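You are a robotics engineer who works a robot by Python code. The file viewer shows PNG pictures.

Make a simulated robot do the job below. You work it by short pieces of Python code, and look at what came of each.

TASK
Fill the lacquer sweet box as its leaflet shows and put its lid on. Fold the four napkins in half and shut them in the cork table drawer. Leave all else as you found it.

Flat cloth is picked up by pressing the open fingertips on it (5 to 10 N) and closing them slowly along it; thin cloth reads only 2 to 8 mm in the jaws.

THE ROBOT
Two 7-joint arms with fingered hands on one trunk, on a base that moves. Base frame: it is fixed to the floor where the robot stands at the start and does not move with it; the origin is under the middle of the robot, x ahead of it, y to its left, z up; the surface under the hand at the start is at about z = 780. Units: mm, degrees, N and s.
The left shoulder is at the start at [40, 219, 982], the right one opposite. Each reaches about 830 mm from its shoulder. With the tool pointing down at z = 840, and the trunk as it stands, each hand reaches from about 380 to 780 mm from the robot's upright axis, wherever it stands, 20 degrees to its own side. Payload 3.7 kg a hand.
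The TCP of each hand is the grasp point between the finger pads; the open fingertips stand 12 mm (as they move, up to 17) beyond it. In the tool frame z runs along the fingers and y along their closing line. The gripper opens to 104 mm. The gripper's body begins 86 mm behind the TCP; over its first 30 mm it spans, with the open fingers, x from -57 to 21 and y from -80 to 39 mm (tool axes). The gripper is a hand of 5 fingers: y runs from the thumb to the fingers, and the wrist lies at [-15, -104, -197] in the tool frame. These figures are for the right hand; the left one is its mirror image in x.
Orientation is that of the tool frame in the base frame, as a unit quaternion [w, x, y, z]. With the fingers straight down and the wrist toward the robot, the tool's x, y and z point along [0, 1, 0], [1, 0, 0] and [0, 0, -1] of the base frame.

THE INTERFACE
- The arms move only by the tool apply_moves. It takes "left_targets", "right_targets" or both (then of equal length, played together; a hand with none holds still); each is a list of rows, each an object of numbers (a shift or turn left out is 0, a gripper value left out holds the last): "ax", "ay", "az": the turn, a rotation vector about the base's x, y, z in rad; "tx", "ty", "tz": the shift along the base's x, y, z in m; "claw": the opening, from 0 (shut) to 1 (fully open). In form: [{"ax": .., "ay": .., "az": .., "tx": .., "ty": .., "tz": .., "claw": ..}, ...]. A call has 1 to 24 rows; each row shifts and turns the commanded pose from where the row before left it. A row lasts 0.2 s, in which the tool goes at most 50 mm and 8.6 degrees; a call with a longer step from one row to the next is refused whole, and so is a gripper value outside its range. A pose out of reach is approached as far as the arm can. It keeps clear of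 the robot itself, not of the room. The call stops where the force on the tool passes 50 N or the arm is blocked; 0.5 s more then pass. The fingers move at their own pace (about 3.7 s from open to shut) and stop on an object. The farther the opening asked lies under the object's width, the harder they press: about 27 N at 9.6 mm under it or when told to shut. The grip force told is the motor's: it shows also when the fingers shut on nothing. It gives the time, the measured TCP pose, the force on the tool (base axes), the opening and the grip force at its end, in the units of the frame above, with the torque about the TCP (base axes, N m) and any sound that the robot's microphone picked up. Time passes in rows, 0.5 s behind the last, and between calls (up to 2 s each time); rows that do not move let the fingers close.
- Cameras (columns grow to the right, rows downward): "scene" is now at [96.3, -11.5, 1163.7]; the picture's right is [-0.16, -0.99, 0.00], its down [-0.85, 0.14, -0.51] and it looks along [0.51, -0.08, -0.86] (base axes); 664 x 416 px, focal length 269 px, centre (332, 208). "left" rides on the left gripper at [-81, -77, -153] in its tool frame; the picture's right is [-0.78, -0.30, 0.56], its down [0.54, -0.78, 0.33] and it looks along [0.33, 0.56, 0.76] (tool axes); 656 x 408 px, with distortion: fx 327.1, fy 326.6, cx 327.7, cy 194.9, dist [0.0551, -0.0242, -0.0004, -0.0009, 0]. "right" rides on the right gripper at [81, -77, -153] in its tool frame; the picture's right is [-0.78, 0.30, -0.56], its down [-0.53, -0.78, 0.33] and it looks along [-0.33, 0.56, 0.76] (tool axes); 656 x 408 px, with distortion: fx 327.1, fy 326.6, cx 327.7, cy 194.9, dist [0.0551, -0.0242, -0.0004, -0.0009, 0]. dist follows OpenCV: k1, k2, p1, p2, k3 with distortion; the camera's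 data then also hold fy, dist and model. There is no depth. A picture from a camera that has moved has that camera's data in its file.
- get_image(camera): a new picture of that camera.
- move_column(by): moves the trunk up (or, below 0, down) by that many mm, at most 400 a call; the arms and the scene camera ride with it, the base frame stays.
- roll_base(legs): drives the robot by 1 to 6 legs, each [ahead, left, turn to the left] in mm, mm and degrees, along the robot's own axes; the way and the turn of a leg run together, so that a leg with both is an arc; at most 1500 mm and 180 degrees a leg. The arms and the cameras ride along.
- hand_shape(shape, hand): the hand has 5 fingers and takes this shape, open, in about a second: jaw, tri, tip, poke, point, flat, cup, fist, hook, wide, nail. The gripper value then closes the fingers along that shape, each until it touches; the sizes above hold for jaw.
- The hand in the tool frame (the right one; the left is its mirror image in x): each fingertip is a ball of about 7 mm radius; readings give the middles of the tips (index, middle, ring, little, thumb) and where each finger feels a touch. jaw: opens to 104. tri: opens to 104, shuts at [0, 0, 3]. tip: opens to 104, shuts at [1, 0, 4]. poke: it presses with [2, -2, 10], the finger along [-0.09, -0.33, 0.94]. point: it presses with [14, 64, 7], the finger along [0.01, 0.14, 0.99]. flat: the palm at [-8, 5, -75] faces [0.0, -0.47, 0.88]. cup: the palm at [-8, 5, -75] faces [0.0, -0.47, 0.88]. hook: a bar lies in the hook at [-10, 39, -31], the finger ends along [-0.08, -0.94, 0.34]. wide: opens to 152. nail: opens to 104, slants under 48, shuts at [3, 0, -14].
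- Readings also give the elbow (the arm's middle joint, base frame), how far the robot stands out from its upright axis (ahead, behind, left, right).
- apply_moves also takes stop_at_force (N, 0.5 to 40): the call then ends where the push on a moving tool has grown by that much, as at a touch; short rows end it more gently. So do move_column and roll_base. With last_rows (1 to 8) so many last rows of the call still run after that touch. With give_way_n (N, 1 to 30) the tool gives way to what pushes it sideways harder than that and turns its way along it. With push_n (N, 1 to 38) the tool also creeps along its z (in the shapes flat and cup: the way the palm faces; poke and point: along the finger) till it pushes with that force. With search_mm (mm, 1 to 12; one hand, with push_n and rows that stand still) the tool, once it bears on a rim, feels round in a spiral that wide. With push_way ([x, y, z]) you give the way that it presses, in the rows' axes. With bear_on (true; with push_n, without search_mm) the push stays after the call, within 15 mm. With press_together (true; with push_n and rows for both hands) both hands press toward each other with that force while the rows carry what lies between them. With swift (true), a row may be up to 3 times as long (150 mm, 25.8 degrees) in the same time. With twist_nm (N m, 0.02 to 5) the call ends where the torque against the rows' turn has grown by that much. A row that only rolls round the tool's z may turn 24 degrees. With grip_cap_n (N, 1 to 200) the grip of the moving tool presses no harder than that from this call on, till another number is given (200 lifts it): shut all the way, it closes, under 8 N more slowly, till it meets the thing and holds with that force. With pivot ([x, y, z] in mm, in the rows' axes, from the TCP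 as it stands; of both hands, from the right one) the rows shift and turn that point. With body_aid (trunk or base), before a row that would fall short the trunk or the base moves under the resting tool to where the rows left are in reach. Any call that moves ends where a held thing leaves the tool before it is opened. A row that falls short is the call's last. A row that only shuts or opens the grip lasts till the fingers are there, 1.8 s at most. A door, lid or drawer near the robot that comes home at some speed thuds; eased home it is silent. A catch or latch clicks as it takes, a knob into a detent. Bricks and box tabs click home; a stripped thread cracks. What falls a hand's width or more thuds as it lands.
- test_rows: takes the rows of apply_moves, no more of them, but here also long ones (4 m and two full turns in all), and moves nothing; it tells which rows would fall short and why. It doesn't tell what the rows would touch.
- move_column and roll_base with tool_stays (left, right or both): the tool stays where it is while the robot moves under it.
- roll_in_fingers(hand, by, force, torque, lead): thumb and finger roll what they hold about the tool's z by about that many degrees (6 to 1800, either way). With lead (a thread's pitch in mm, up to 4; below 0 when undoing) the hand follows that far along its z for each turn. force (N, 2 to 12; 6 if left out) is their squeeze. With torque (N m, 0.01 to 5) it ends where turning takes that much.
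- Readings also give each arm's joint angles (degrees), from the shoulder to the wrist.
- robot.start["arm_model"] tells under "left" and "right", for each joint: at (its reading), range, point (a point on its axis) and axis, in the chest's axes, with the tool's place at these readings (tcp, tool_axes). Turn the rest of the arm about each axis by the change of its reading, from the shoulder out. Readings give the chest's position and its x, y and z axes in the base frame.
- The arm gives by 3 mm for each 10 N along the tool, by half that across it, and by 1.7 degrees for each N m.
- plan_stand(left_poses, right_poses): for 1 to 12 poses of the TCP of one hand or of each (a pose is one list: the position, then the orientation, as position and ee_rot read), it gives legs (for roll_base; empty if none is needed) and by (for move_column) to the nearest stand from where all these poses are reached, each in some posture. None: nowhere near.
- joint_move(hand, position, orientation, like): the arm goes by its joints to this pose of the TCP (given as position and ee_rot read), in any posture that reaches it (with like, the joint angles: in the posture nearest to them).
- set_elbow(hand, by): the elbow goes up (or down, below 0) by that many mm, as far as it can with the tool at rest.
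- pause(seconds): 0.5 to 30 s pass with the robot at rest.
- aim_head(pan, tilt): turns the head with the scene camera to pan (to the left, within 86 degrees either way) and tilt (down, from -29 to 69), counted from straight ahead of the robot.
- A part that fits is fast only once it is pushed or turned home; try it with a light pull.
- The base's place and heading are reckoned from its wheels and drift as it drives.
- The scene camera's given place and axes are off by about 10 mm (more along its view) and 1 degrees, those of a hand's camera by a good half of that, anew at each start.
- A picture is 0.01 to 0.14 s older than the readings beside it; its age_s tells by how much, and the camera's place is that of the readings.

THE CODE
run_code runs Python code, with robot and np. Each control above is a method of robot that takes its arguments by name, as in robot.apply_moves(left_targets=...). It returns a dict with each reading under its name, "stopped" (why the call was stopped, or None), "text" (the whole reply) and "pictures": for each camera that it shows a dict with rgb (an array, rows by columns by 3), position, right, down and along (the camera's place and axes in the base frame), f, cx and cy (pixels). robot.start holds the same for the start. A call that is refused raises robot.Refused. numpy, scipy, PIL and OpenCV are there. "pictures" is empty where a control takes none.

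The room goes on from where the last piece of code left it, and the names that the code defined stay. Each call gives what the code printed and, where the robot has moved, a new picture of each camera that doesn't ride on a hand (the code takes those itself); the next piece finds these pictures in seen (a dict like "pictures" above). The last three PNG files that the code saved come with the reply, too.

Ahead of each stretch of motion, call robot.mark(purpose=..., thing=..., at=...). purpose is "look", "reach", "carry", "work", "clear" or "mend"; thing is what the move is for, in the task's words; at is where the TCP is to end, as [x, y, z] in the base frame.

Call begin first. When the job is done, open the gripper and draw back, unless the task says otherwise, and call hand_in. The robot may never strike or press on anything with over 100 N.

Request:
begin()

```text
The code runs in /workdir/runs/start0.
time: 0.0
left_position: [521.9, 272.1, 985.6]
left_ee_rot: [-0.004, 0.706, 0.708, 0.002]
left_contact_force: [0.0, 0.0, 0.0]
left_wrist_torque: [0.0, 0.0, 0.0]
left_width: 103.7
left_finger_force: 0.1
left_shape: jaw
left_fingertips: [[-6.6, 57.5, 2.4], [11.2, 59.4, 3.9], [27.4, 59.9, -1.0], [42.7, 57.2, -18.4], [0.1, -58.9, 2.2]]
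left_joint angles: [97.8, 51.9, -61.3, 97.6, 72.8, -97.3, 39.9]
left_elbow: [246.0, 457.8, 1019.9]
right_position: [482.5, -157.5, 916.3]
right_ee_rot: [0.001, 0.708, 0.706, 0.003]
right_contact_force: [0.0, 0.0, 0.0]
right_wrist_torque: [0.0, 0.0, 0.0]
right_width: 103.7
right_finger_force: 0.1
right_shape: jaw
right_fingertips: [[6.3, 58.1, 3.4], [-11.2, 59.0, 3.8], [-28.1, 59.1, 0.0], [-43.2, 57.1, -18.7], [0.0, -59.1, 1.9]]
right_joint angles: [93.2, 44.2, -67.3, 114.7, -112.8, 97.5, -115.7]
right_elbow: [279.0, -426.9, 1003.1]
trunk travel left (down, up): [-219.0, 253.0]
robot x, y, heading: [1.8, -0.8, 0.1]
stands out: [600.0, 430.0, 530.0, 500.0]
chest position: [1.6, 0.4, 981.4]
chest axes: [[1.0, 0.0, -0.0016], [0.0, 1.0, -0.0004], [0.0016, 0.0004, 1.0]]
head pan, tilt: [-9.1, 59.1]
at 0 s; pictures: scene
```

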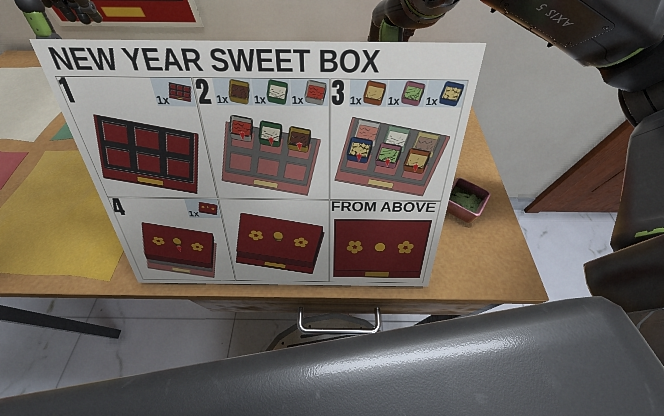

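```python
import numpy as np, cv2, os
from PIL import Image
print(robot.start.keys())
print(robot.start['arm_model'])
def save(p,name,s=1,crop=None):
    im=Image.fromarray(np.asarray(p['rgb']).astype(np.uint8))
    if crop: im=im.crop(crop)
    if s!=1: im=im.resize((int(im.width*s),int(im.height*s)),Image.LANCZOS)
    im.save(name)
r=robot.get_image(camera='scene'); print(r.keys()); 
ps=r['pictures']['scene']; print({k:v for k,v in ps.items() if k!='rgb'})
save(ps,'s.png',3,(30,30,500,300))
pl=robot.get_image(camera='left')['pictures']['left']; save(pl,'l.png',2)
pr=robot.get_image(camera='right')['pictures']['right']; save(pr,'r.png',2)
print({k:v for k,v in pl.items() if k!='rgb'})
print({k:v for k,v in pr.items() if k!='rgb'})
```

```text
dict_keys(['stopped', 'text', 'time', 'left_position', 'left_ee_rot', 'left_contact_force', 'left_wrist_torque', 'left_width', 'left_finger_force', 'left_shape', 'left_fingertips', 'left_joint angles', 'left_elbow', 'right_position', 'right_ee_rot', 'right_contact_force', 'right_wrist_torque', 'right_width', 'right_finger_force', 'right_shape', 'right_fingertips', 'right_joint angles', 'right_elbow', 'trunk travel left (down, up)', 'robot x, y, heading', 'stands out', 'chest position', 'chest axes', 'head pan, tilt', 'pictures', 'arm_model'])
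{'left': {'at': [97.75, 51.92, -61.3, 97.6, 72.84, -97.32, 39.86], 'range': [[-66.0, 170.0], [-23.0, 147.0], [-147.0, 147.0], [2.0, 144.0], [-164.0, 164.0], [-115.0, 115.0], [-172.0, 172.0]], 'point': [[38.5, 150.2, 0.7], [38.5, 218.8, 0.7], [96.6, 293.7, 8.8], [244.6, 457.6, 38.9], [308.3, 411.8, 94.0], [414.2, 284.3, 204.2], [447.3, 284.7, 160.3]], 'axis': [[0.0, -1.0, -0.0004], [-0.1365, -0.0004, 0.9906], [-0.611, -0.7871, -0.0845], [0.4942, -0.2958, -0.8175], [-0.5323, 0.6405, -0.5536], [-0.511, -0.7644, -0.3931], [-0.6017, -0.0086, 0.7987]], 'slides': [False, False, False, False, False, False, False], 'tcp': [518.7, 271.3, 6.8], 'tool_axes': [[-0.0013, 1.0, 0.0098], [1.0, 0.0013, -0.0002], [-0.0002, 0.0098, -1.0]]}, 'right': {'at': [93.16, 44.2, -67.26, 114.7, -112.79, 97.48, -115.75], 'range': [[-66.0, 170.0], [-23.0, 147.0], [-147.0, 147.0], [2.0, 144.0], [-164.0, 164.0], [-115.0, 115.0], [-172.0, 172.0]], 'point': [[38.5, -151.0, 0.6], [38.5, -219.5, 0.6], [106.6, -285.9, 4.4], [277.9, -427.5, 21.8], [320.8, -351.0, 60.5], [373.4, -173.5, 133.6], [406.9, -173.5, 90.0]], 'axis': [[0.0, -1.0, -0.0004], [0.0567, 0.0004, -0.9984], [0.7157, -0.6972, 0.0404], [-0.3214, -0.2775, 0.9053], [0.2643, 0.8918, 0.3672], [-0.7138, 0.4369, -0.5473], [0.6086, 0.0004, -0.7935]], 'slides': [False, False, False, False, False, False, False], 'tcp': [479.6, -158.3, -62.7], 'tool_axes': [[0.002, 1.0, 0.0019], [1.0, -0.002, 0.0085], [0.0086, 0.0019, -1.0]]}}
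dict_keys(['stopped', 'text', 'taken', 'pictures'])
{'position': array([  96.3,  -11.5, 1163.7]), 'right': array([-1.580e-01, -9.874e-01,  6.000e-04]), 'down': array([-0.8483,  0.1354, -0.5119]), 'along': array([ 0.5054, -0.0814, -0.859 ]), 'f': 268.9, 'cx': 332.0, 'cy': 208.0, 'age_s': 0.1}
{'position': array([ 445.4,  190. , 1137.4]), 'right': array([-0.2974, -0.7715, -0.5626]), 'down': array([-0.7795,  0.5364, -0.3234]), 'along': array([ 0.5512,  0.3424, -0.7608]), 'f': 327.1, 'cx': 327.7, 'cy': 194.9, 'fy': 326.6, 'dist': array([ 0.0551, -0.0242, -0.0004, -0.0009,  0.    ]), 'model': 'radial', 'age_s': 0.107}
{'position': array([ 404.9,  -76.2, 1068.8]), 'right': array([ 0.293 , -0.7773,  0.5567]), 'down': array([-0.7762, -0.5334, -0.3362]), 'along': array([ 0.5582, -0.3336, -0.7597]), 'f': 327.1, 'cx': 327.7, 'cy': 194.9, 'fy': 326.6, 'dist': array([ 0.0551, -0.0242, -0.0004, -0.0009,  0.    ]), 'model': 'radial', 'age_s': 0.124}
at 0 s; pictures: s.png, l.png, r.png
```

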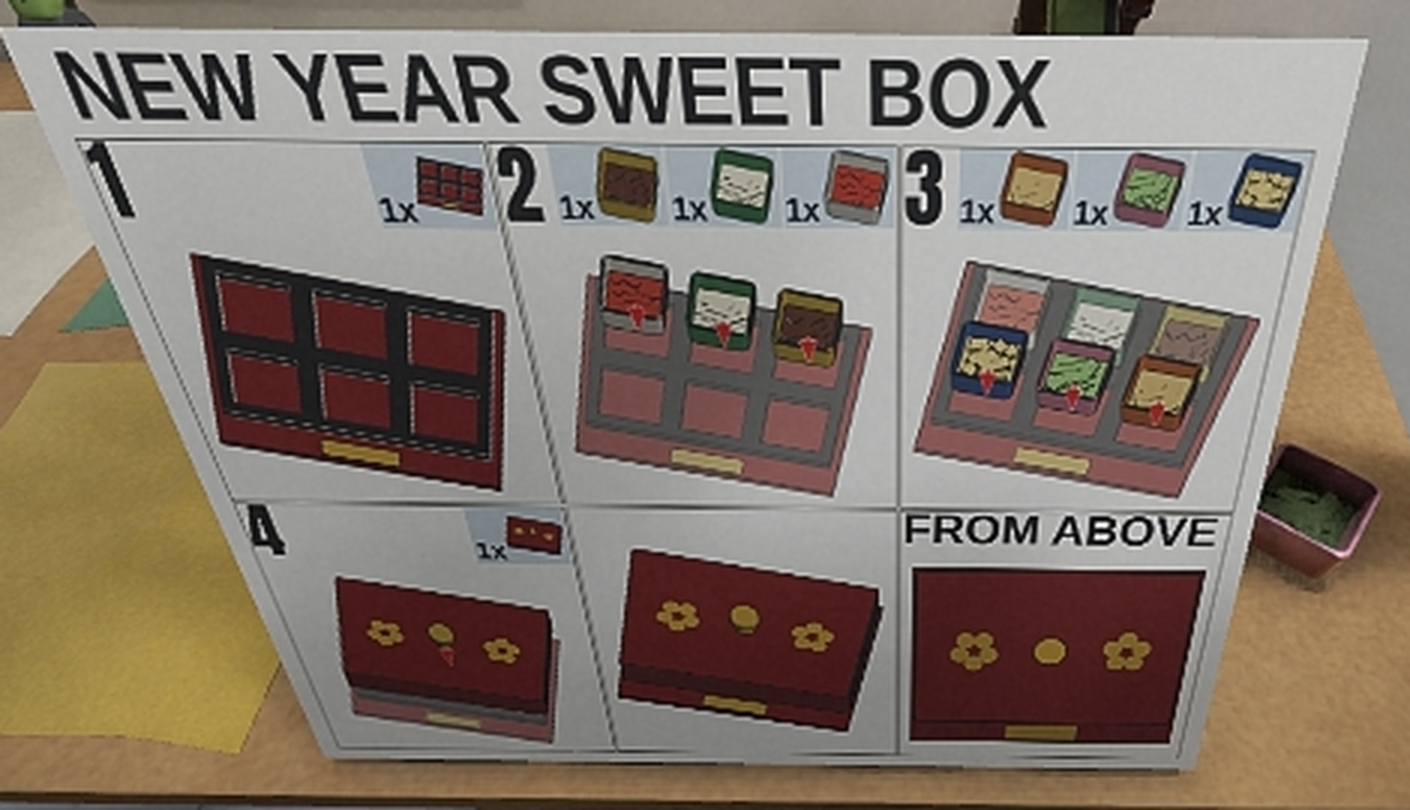

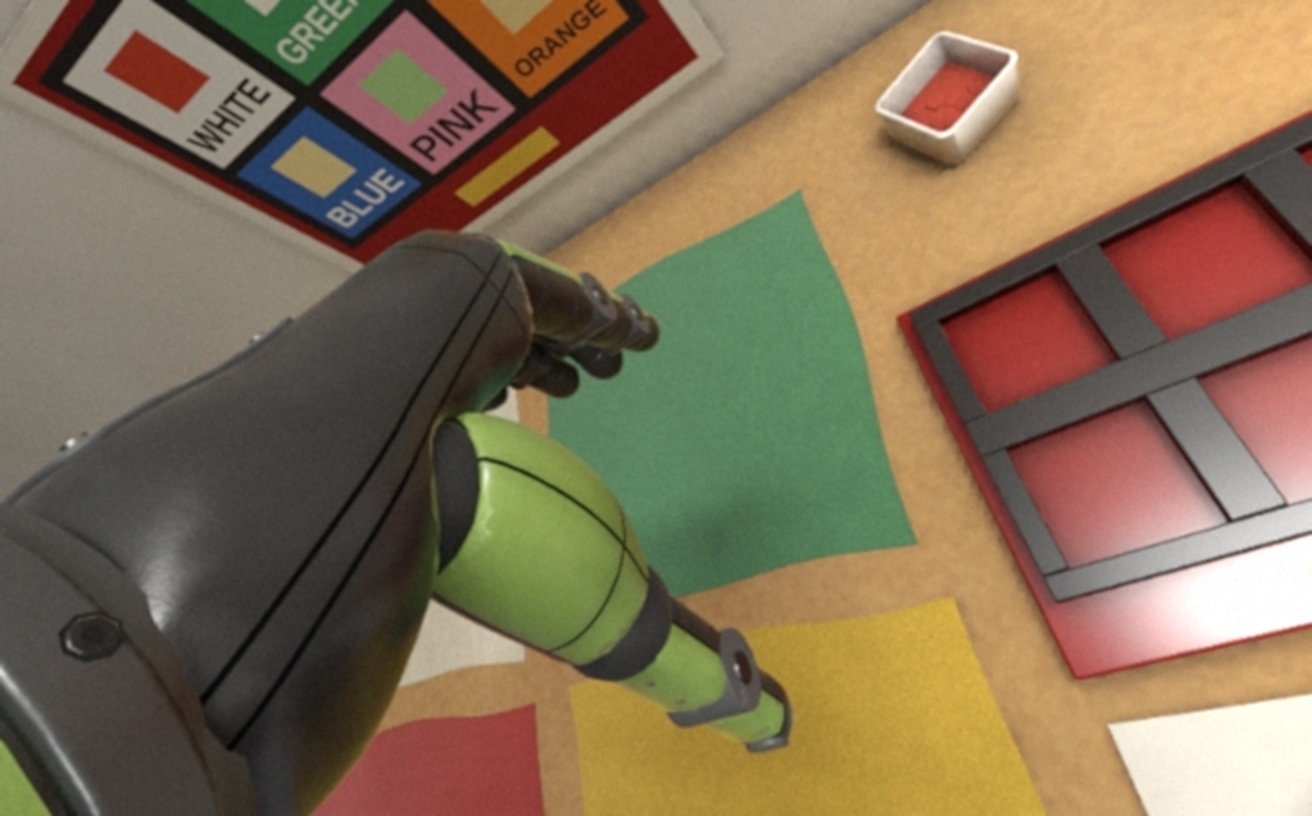

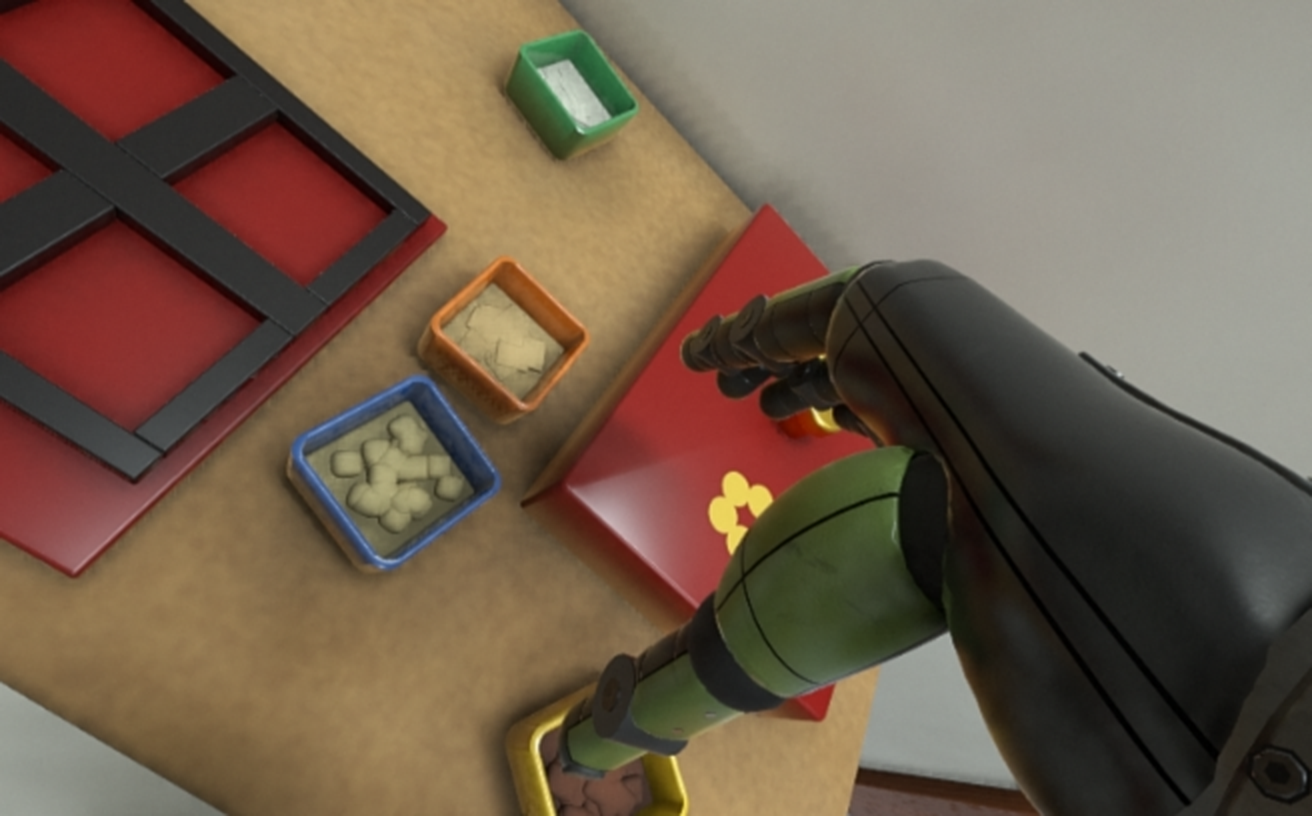

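```python
from scipy.spatial.transform import Rotation as R
def ray(p,u,v):
    if 'dist' in p:
        K=np.array([[p['f'],0,p['cx']],[0,p['fy'],p['cy']],[0,0,1]])
        x,y=cv2.undistortPoints(np.array([[[u,v]]],float),K,np.array(p['dist'],float))[0,0]
    else:
        x,y=(u-p['cx'])/p['f'],(v-p['cy'])/p['f']
    d=np.array(p['along'])+x*np.array(p['right'])+y*np.array(p['down'])
    return np.array(p['position'],float),d/np.linalg.norm(d)
def onz(p,u,v,z=780):
    o,d=ray(p,u,v); return o+d*(z-o[2])/d[2]
def proj(p,X):
    X=np.atleast_2d(np.array(X,float))-np.array(p['position'])
    c=np.stack([X@np.array(p['right']),X@np.array(p['down']),X@np.array(p['along'])],1)
    x=c[:,0]/c[:,2]; y=c[:,1]/c[:,2]
    if 'dist' in p:
        k1,k2,p1,p2,k3=p['dist']; r2=x*x+y*y; f=1+k1*r2+k2*r2**2+k3*r2**3
        x,y=x*f+2*p1*x*y+p2*(r2+2*x*x), y*f+p1*(r2+2*y*y)+2*p2*x*y
        return np.stack([p['cx']+p['f']*x,p['cy']+p['fy']*y],1)
    return np.stack([p['cx']+p['f']*x,p['cy']+p['f']*y],1)
def tri(*obs):
    A=np.zeros((3,3));b=np.zeros(3);rs=[]
    for p,u,v in obs:
        o,d=ray(p,u,v); M=np.eye(3)-np.outer(d,d); A+=M; b+=M@o; rs.append((o,M))
    X=np.linalg.solve(A,b); return X,[round(float(np.linalg.norm(M@(X-o))),1) for o,M in rs]
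def ortho(p,z,xr,yr,s=1.5,name=None,grid=50):
    # top view: up = +x, left = +y
    xs=np.arange(xr[1],xr[0],-1/s); ys=np.arange(yr[1],yr[0],-1/s)
    Y,X=np.meshgrid(ys,xs); P=np.stack([X.ravel(),Y.ravel(),np.full(X.size,z)],1)
    uv=proj(p,P).astype(np.float32); 
    dep=(P-np.array(p['position']))@np.array(p['along'])
    rr=np.linalg.norm(P-np.array(p['position']),axis=1)
    uv[(dep/rr)<0.5]=-100
    im=cv2.remap(np.asarray(p['rgb']).astype(np.uint8),uv[:,0].reshape(X.shape),uv[:,1].reshape(X.shape),cv2.INTER_CUBIC)
    im=np.ascontiguousarray(im)
    if grid:
        ov=im.copy()
        for x in np.arange(np.ceil(xr[0]/grid)*grid,xr[1],grid):
            r_=int(round((xr[1]-x)*s)); cv2.line(ov,(0,r_),(im.shape[1],r_),(0,255,255),1); cv2.putText(im,str(int(x)),(2,r_-2),0,0.45,(0,255,255),1); cv2.putText(ov,str(int(x)),(2,r_-2),0,0.45,(0,255,255),1)
        for y in np.arange(np.ceil(yr[0]/grid)*grid,yr[1],grid):
            c=int(round((yr[1]-y)*s)); cv2.line(ov,(c,0),(c,im.shape[0]),(0,255,255),1); cv2.putText(im,str(int(y)),(c+2,12),0,0.45,(0,255,255),1); cv2.putText(ov,str(int(y)),(c+2,12),0,0.45,(0,255,255),1)
        im=cv2.addWeighted(im,0.7,ov,0.3,0)
    if name: Image.fromarray(im).save(name)
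    return im
np.set_printoptions(precision=1,suppress=True)
ps0,pl0,pr0=ps,pl,pr
ortho(ps,780,(100,800),(-500,500),1.3,'a.png')
ortho(pl,780,(250,850),(-200,600),1.5,'b.png')
ortho(pr,780,(250,850),(-500,200),1.5,'c.png');
```

```text
at 0 s; pictures: a.png, b.png, c.png
```

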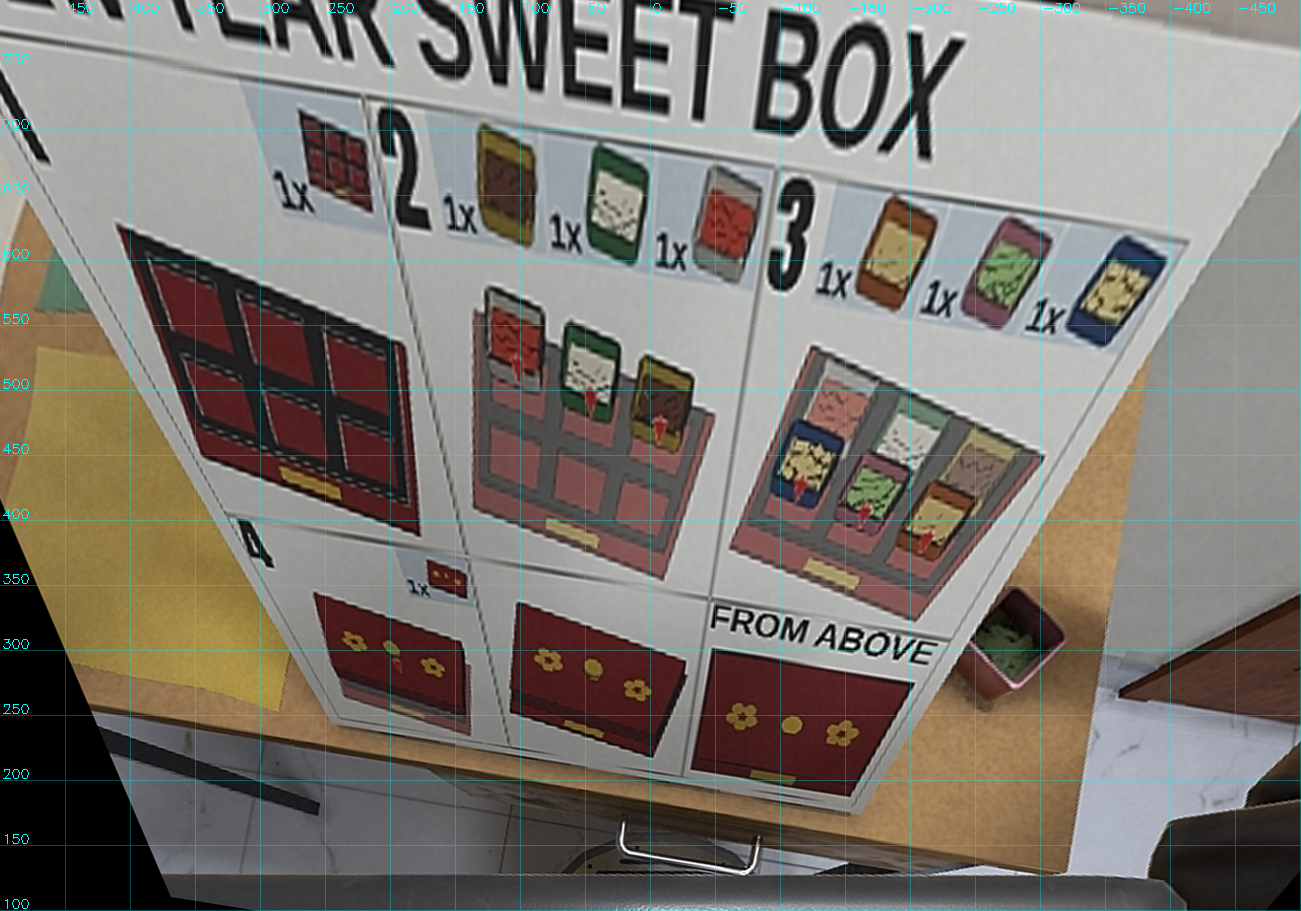

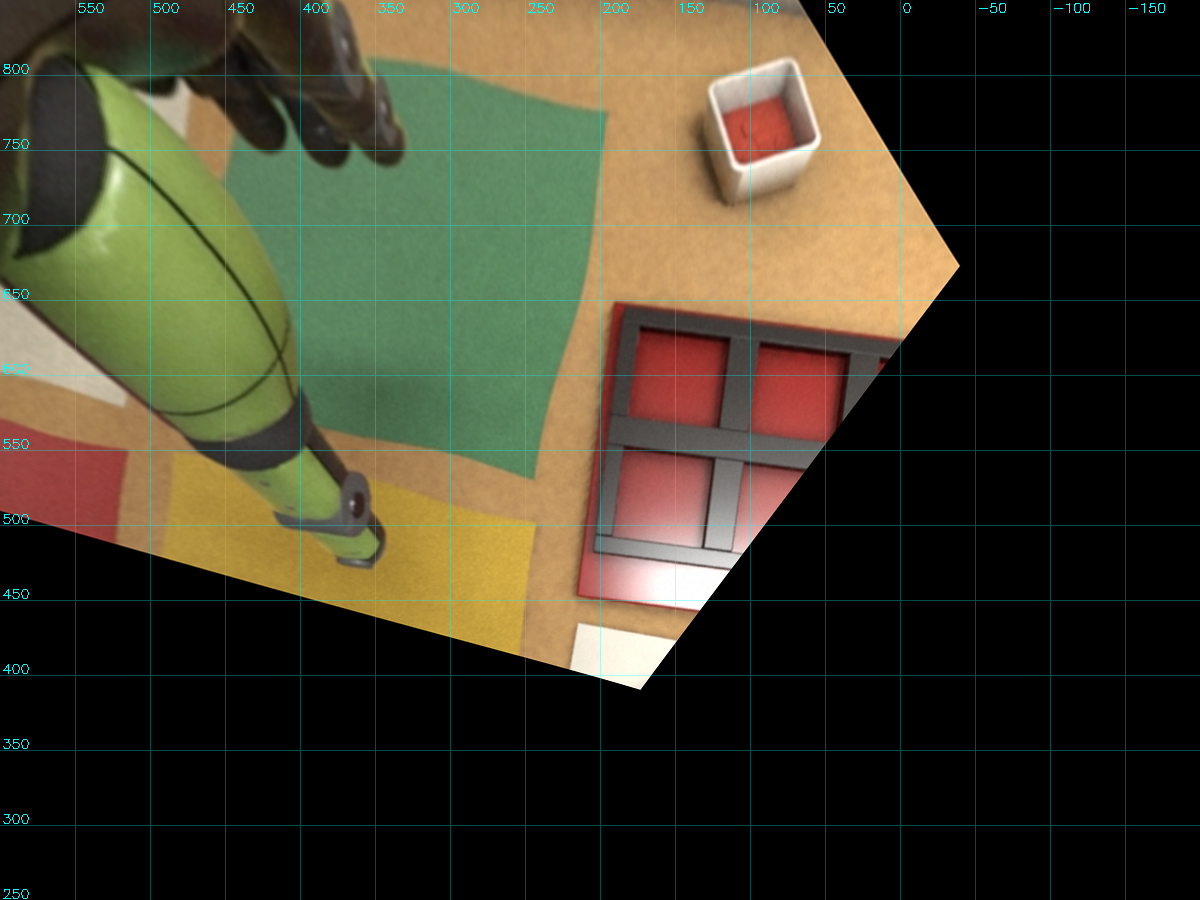

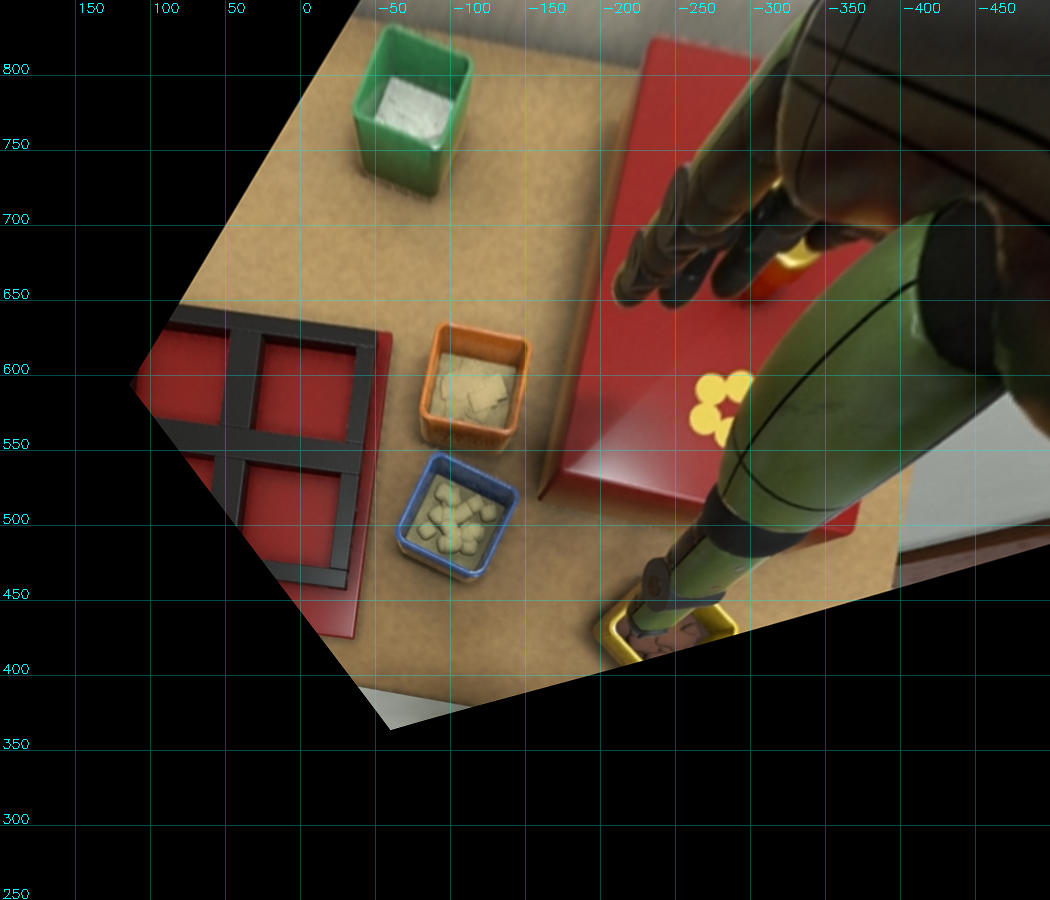

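```python
print(tri((ps,30,39),(pl,555,363)))
print(onz(ps,139,283),onz(ps,428,287))
for z in (940,950,960,970,980):
    print(z,onz(ps,30,39,z),onz(ps,486,43,z),onz(pr,0,342,z),onz(pr,115,407,z),onz(pl,555,363,z),onz(pl,655,347,z))
print(robot.start['text'])
```

```text
(array([ 428. ,  216.5, 1021.3]), [23.0, 23.0])
[242.6 243.1 780. ] [ 172.3 -161.4  780. ]
940 [602.  380.4 940. ] [ 480.6 -311.4  940. ] [399.1 -59.6 940. ] [393.5 -93.7 940. ] [439.  203.4 940. ] [433.  167.5 940. ]
950 [579.4 362.9 950. ] [ 463.4 -298.   950. ] [399.6 -60.9 950. ] [394.4 -92.3 950. ] [439.4 202.7 950. ] [433.6 168.7 950. ]
960 [556.7 345.4 960. ] [ 446.2 -284.6  960. ] [400.  -62.1 960. ] [395.3 -91.  960. ] [439.7 202.  960. ] [434.3 169.8 960. ]
970 [534.1 327.8 970. ] [ 429.  -271.2  970. ] [400.5 -63.4 970. ] [396.2 -89.6 970. ] [440.  201.3 970. ] [434.9 171.  970. ]
980 [511.5 310.3 980. ] [ 411.9 -257.8  980. ] [400.9 -64.7 980. ] [397.1 -88.3 980. ] [440.3 200.7 980. ] [435.5 172.1 980. ]
time: 0.0
left_position: [521.9, 272.1, 985.6]
left_ee_rot: [-0.004, 0.706, 0.708, 0.002]
left_contact_force: [0.0, 0.0, 0.0]
left_wrist_torque: [0.0, 0.0, 0.0]
left_width: 103.7
left_finger_force: 0.1
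left_shape: jaw
left_fingertips: [[-6.6, 57.5, 2.4], [11.2, 59.4, 3.9], [27.4, 59.9, -1.0], [42.7, 57.2, -18.4], [0.1, -58.9, 2.2]]
left_joint angles: [97.8, 51.9, -61.3, 97.6, 72.8, -97.3, 39.9]
left_elbow: [246.0, 457.8, 1019.9]
right_position: [482.5, -157.5, 916.3]
right_ee_rot: [0.001, 0.708, 0.706, 0.003]
right_contact_force: [0.0, 0.0, 0.0]
right_wrist_torque: [0.0, 0.0, 0.0]
right_width: 103.7
right_finger_force: 0.1
right_shape: jaw
right_fingertips: [[6.3, 58.1, 3.4], [-11.2, 59.0, 3.8], [-28.1, 59.1, 0.0], [-43.2, 57.1, -18.7], [0.0, -59.1, 1.9]]
right_joint angles: [93.2, 44.2, -67.3, 114.7, -112.8, 97.5, -115.7]
right_elbow: [279.0, -426.9, 1003.1]
trunk travel left (down, up): [-219.0, 253.0]
robot x, y, heading: [1.8, -0.8, 0.1]
stands out: [600.0, 430.0, 530.0, 500.0]
chest position: [1.6, 0.4, 981.4]
chest axes: [[1.0, 0.0, -0.0016], [0.0, 1.0, -0.0004], [0.0016, 0.0004, 1.0]]
head pan, tilt: [-9.1, 59.1]
at 0 s; pictures: none, as the robot has not moved
```

```python
robot.mark(purpose='look',thing='sweet box and cups behind the leaflet',at=[482,-157,1160])
r=robot.move_column(by=245)
print(r['text'])
r=robot.aim_head(pan=-5,tilt=55)
print(r['text'])
ps=robot.get_image(camera='scene')['pictures']['scene']; save(ps,'s.png',2)
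pl=robot.get_image(camera='left')['pictures']['left']; save(pl,'l.png',2)
pr=robot.get_image(camera='right')['pictures']['right']; save(pr,'r.png',2)
ps1,pl1,pr1=ps,pl,pr
```

```text
time: 3.6
left_position: [521.9, 272.5, 1229.7]
left_ee_rot: [-0.005, 0.706, 0.708, 0.001]
left_contact_force: [0.1, -0.3, -0.2]
left_wrist_torque: [0.05, 0.0, 0.02]
left_width: 103.7
left_finger_force: 0.0
left_shape: jaw
left_fingertips: [[-6.6, 57.5, 2.4], [11.2, 59.4, 3.9], [27.4, 59.9, -1.0], [42.7, 57.2, -18.4], [0.1, -58.9, 2.2]]
left_joint angles: [97.4, 52.1, -60.8, 98.1, 72.8, -97.5, 40.0]
left_elbow: [245.9, 458.8, 1264.0]
right_position: [482.6, -157.6, 1160.6]
right_ee_rot: [0.001, 0.708, 0.706, 0.001]
right_contact_force: [0.1, 0.1, -0.3]
right_wrist_torque: [-0.01, 0.0, -0.02]
right_width: 103.7
right_finger_force: 0.1
right_shape: jaw
right_fingertips: [[6.3, 58.1, 3.4], [-11.2, 59.0, 3.8], [-28.1, 59.1, 0.0], [-43.2, 57.1, -18.7], [0.0, -59.1, 1.9]]
right_joint angles: [92.9, 44.3, -67.0, 115.1, -112.9, 97.7, -115.5]
right_elbow: [278.9, -427.1, 1247.0]
trunk travel left (down, up): [-464.0, 8.0]
robot x, y, heading: [1.8, -0.8, 0.1]
stands out: [600.0, 290.0, 530.0, 500.0]
chest position: [3.5, 0.6, 1227.1]
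chest axes: [[1.0, 0.0, -0.0027], [0.0, 1.0, -0.0004], [0.0027, 0.0004, 1.0]]
head pan, tilt: [-9.1, 59.1]
time: 4.6
left_position: [522.1, 272.4, 1230.1]
left_ee_rot: [-0.004, 0.706, 0.708, 0.002]
left_contact_force: [0.1, -0.2, -0.2]
left_wrist_torque: [0.03, 0.0, 0.02]
left_width: 103.7
left_finger_force: 0.0
left_shape: jaw
left_fingertips: [[-6.6, 57.5, 2.4], [11.2, 59.4, 3.9], [27.4, 59.9, -1.0], [42.7, 57.2, -18.4], [0.1, -58.9, 2.2]]
left_joint angles: [97.4, 52.1, -60.8, 98.0, 72.8, -97.5, 40.0]
left_elbow: [245.9, 458.8, 1264.0]
right_position: [482.7, -157.5, 1161.1]
right_ee_rot: [0.002, 0.708, 0.706, 0.002]
right_contact_force: [0.1, 0.1, -0.1]
right_wrist_torque: [-0.03, 0.01, -0.01]
right_width: 103.7
right_finger_force: 0.0
right_shape: jaw
right_fingertips: [[6.3, 58.1, 3.4], [-11.2, 59.0, 3.8], [-28.1, 59.1, 0.0], [-43.2, 57.1, -18.7], [0.0, -59.1, 1.9]]
right_joint angles: [92.9, 44.2, -67.0, 115.1, -112.9, 97.7, -115.6]
right_elbow: [279.0, -426.9, 1248.0]
trunk travel left (down, up): [-464.0, 8.0]
robot x, y, heading: [1.8, -0.8, 0.1]
stands out: [600.0, 290.0, 530.0, 500.0]
chest position: [3.5, 0.6, 1227.1]
chest axes: [[1.0, 0.0, -0.0027], [0.0, 1.0, -0.0004], [0.0027, 0.0004, 1.0]]
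head pan, tilt: [-5.0, 55.1]
at 5 s; pictures: scene, s.png, l.png, r.png
```

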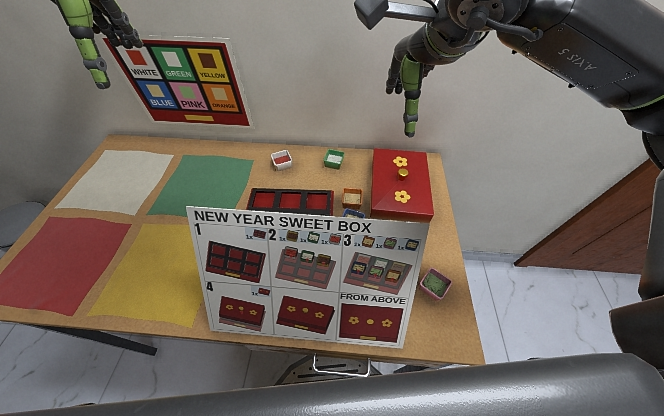

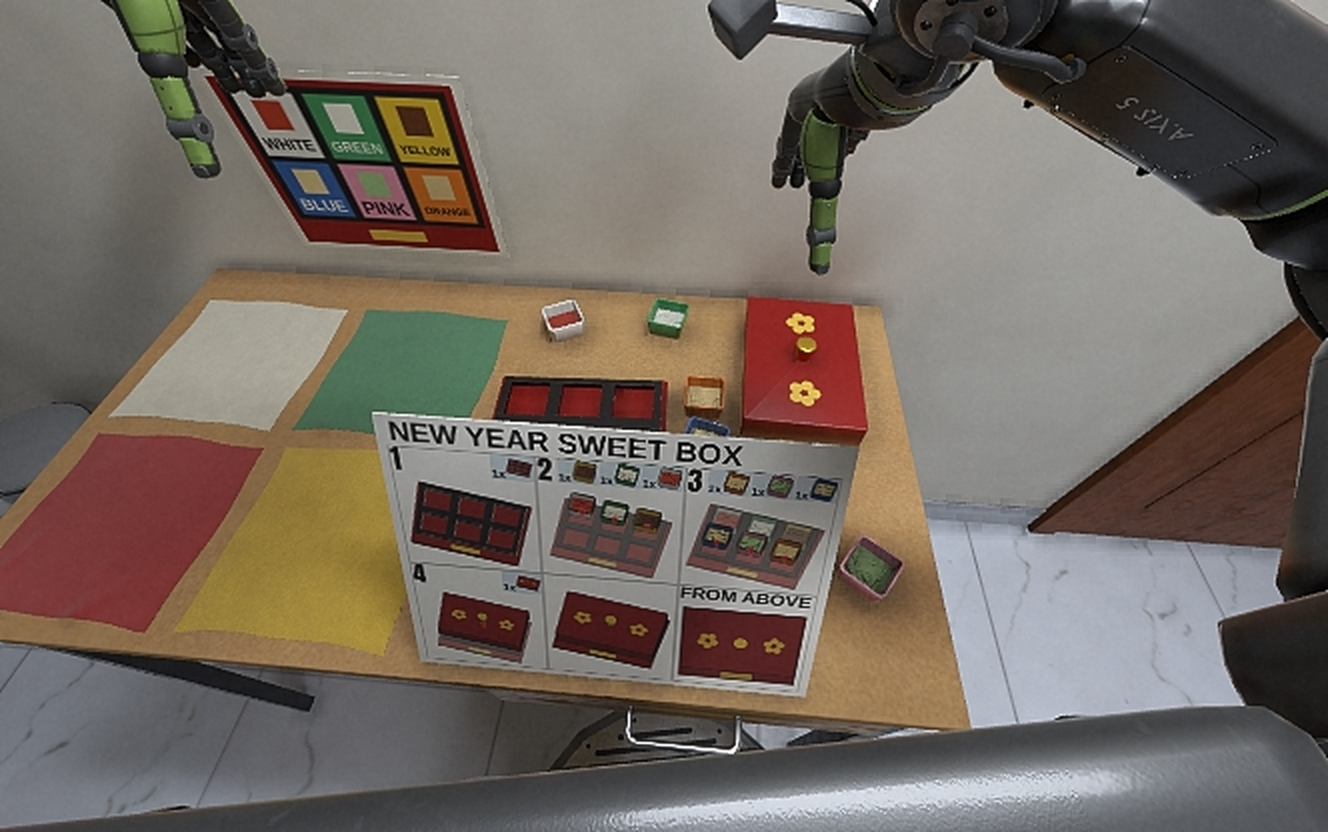

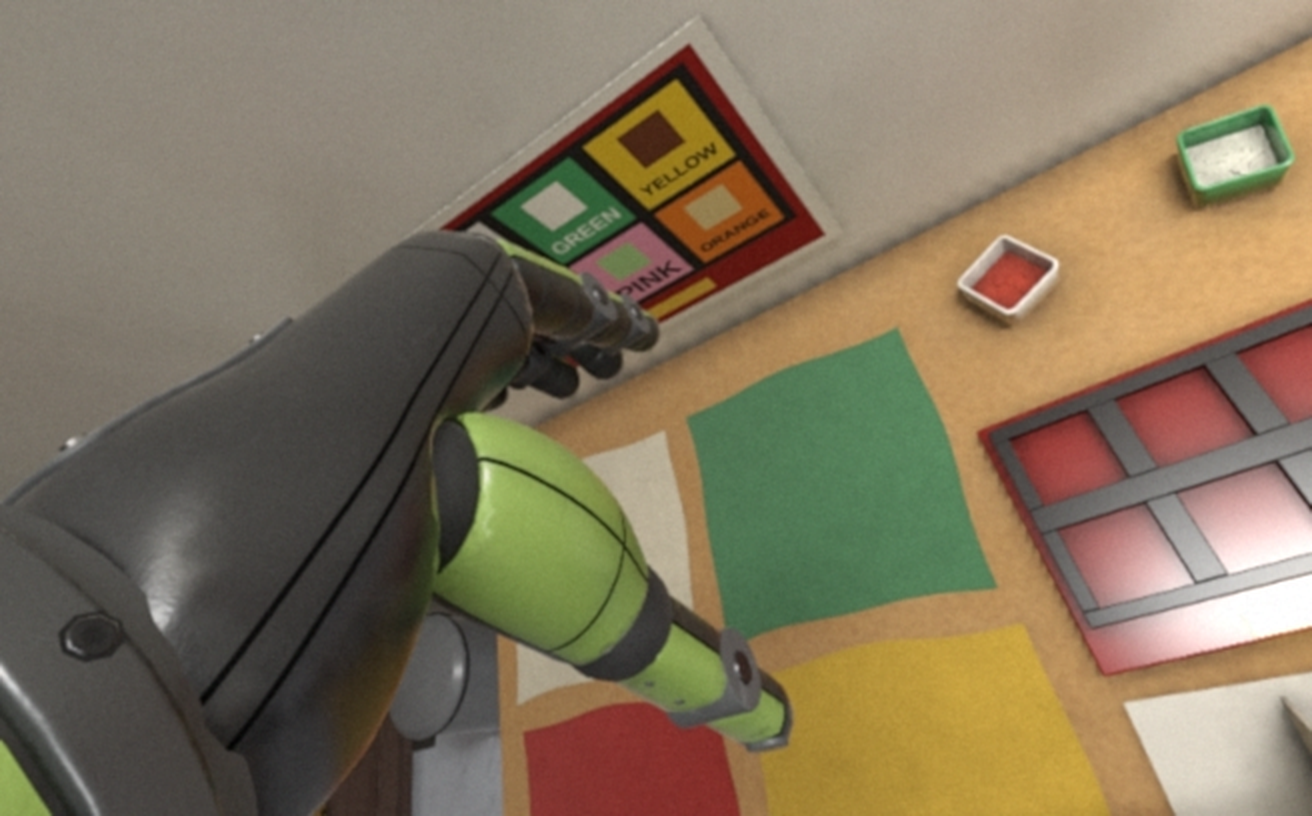

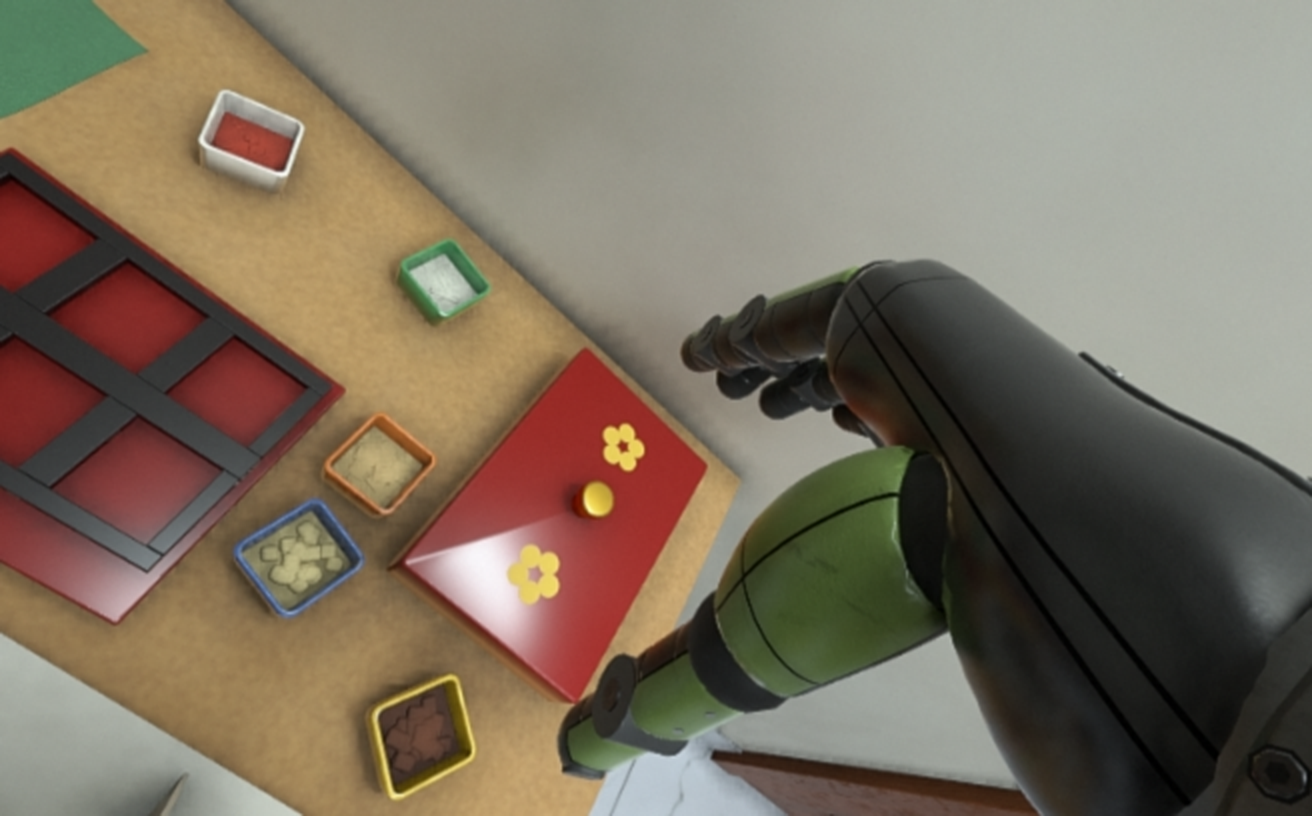

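```python
ortho(ps1,780,(100,950),(-450,850),1.1,'a.png')
ortho(pl1,780,(350,850),(-150,500),2,'b.png')
ortho(pr1,780,(330,850),(-420,250),2,'c.png');
```

```text
at 5 s; pictures: a.png, b.png, c.png
```

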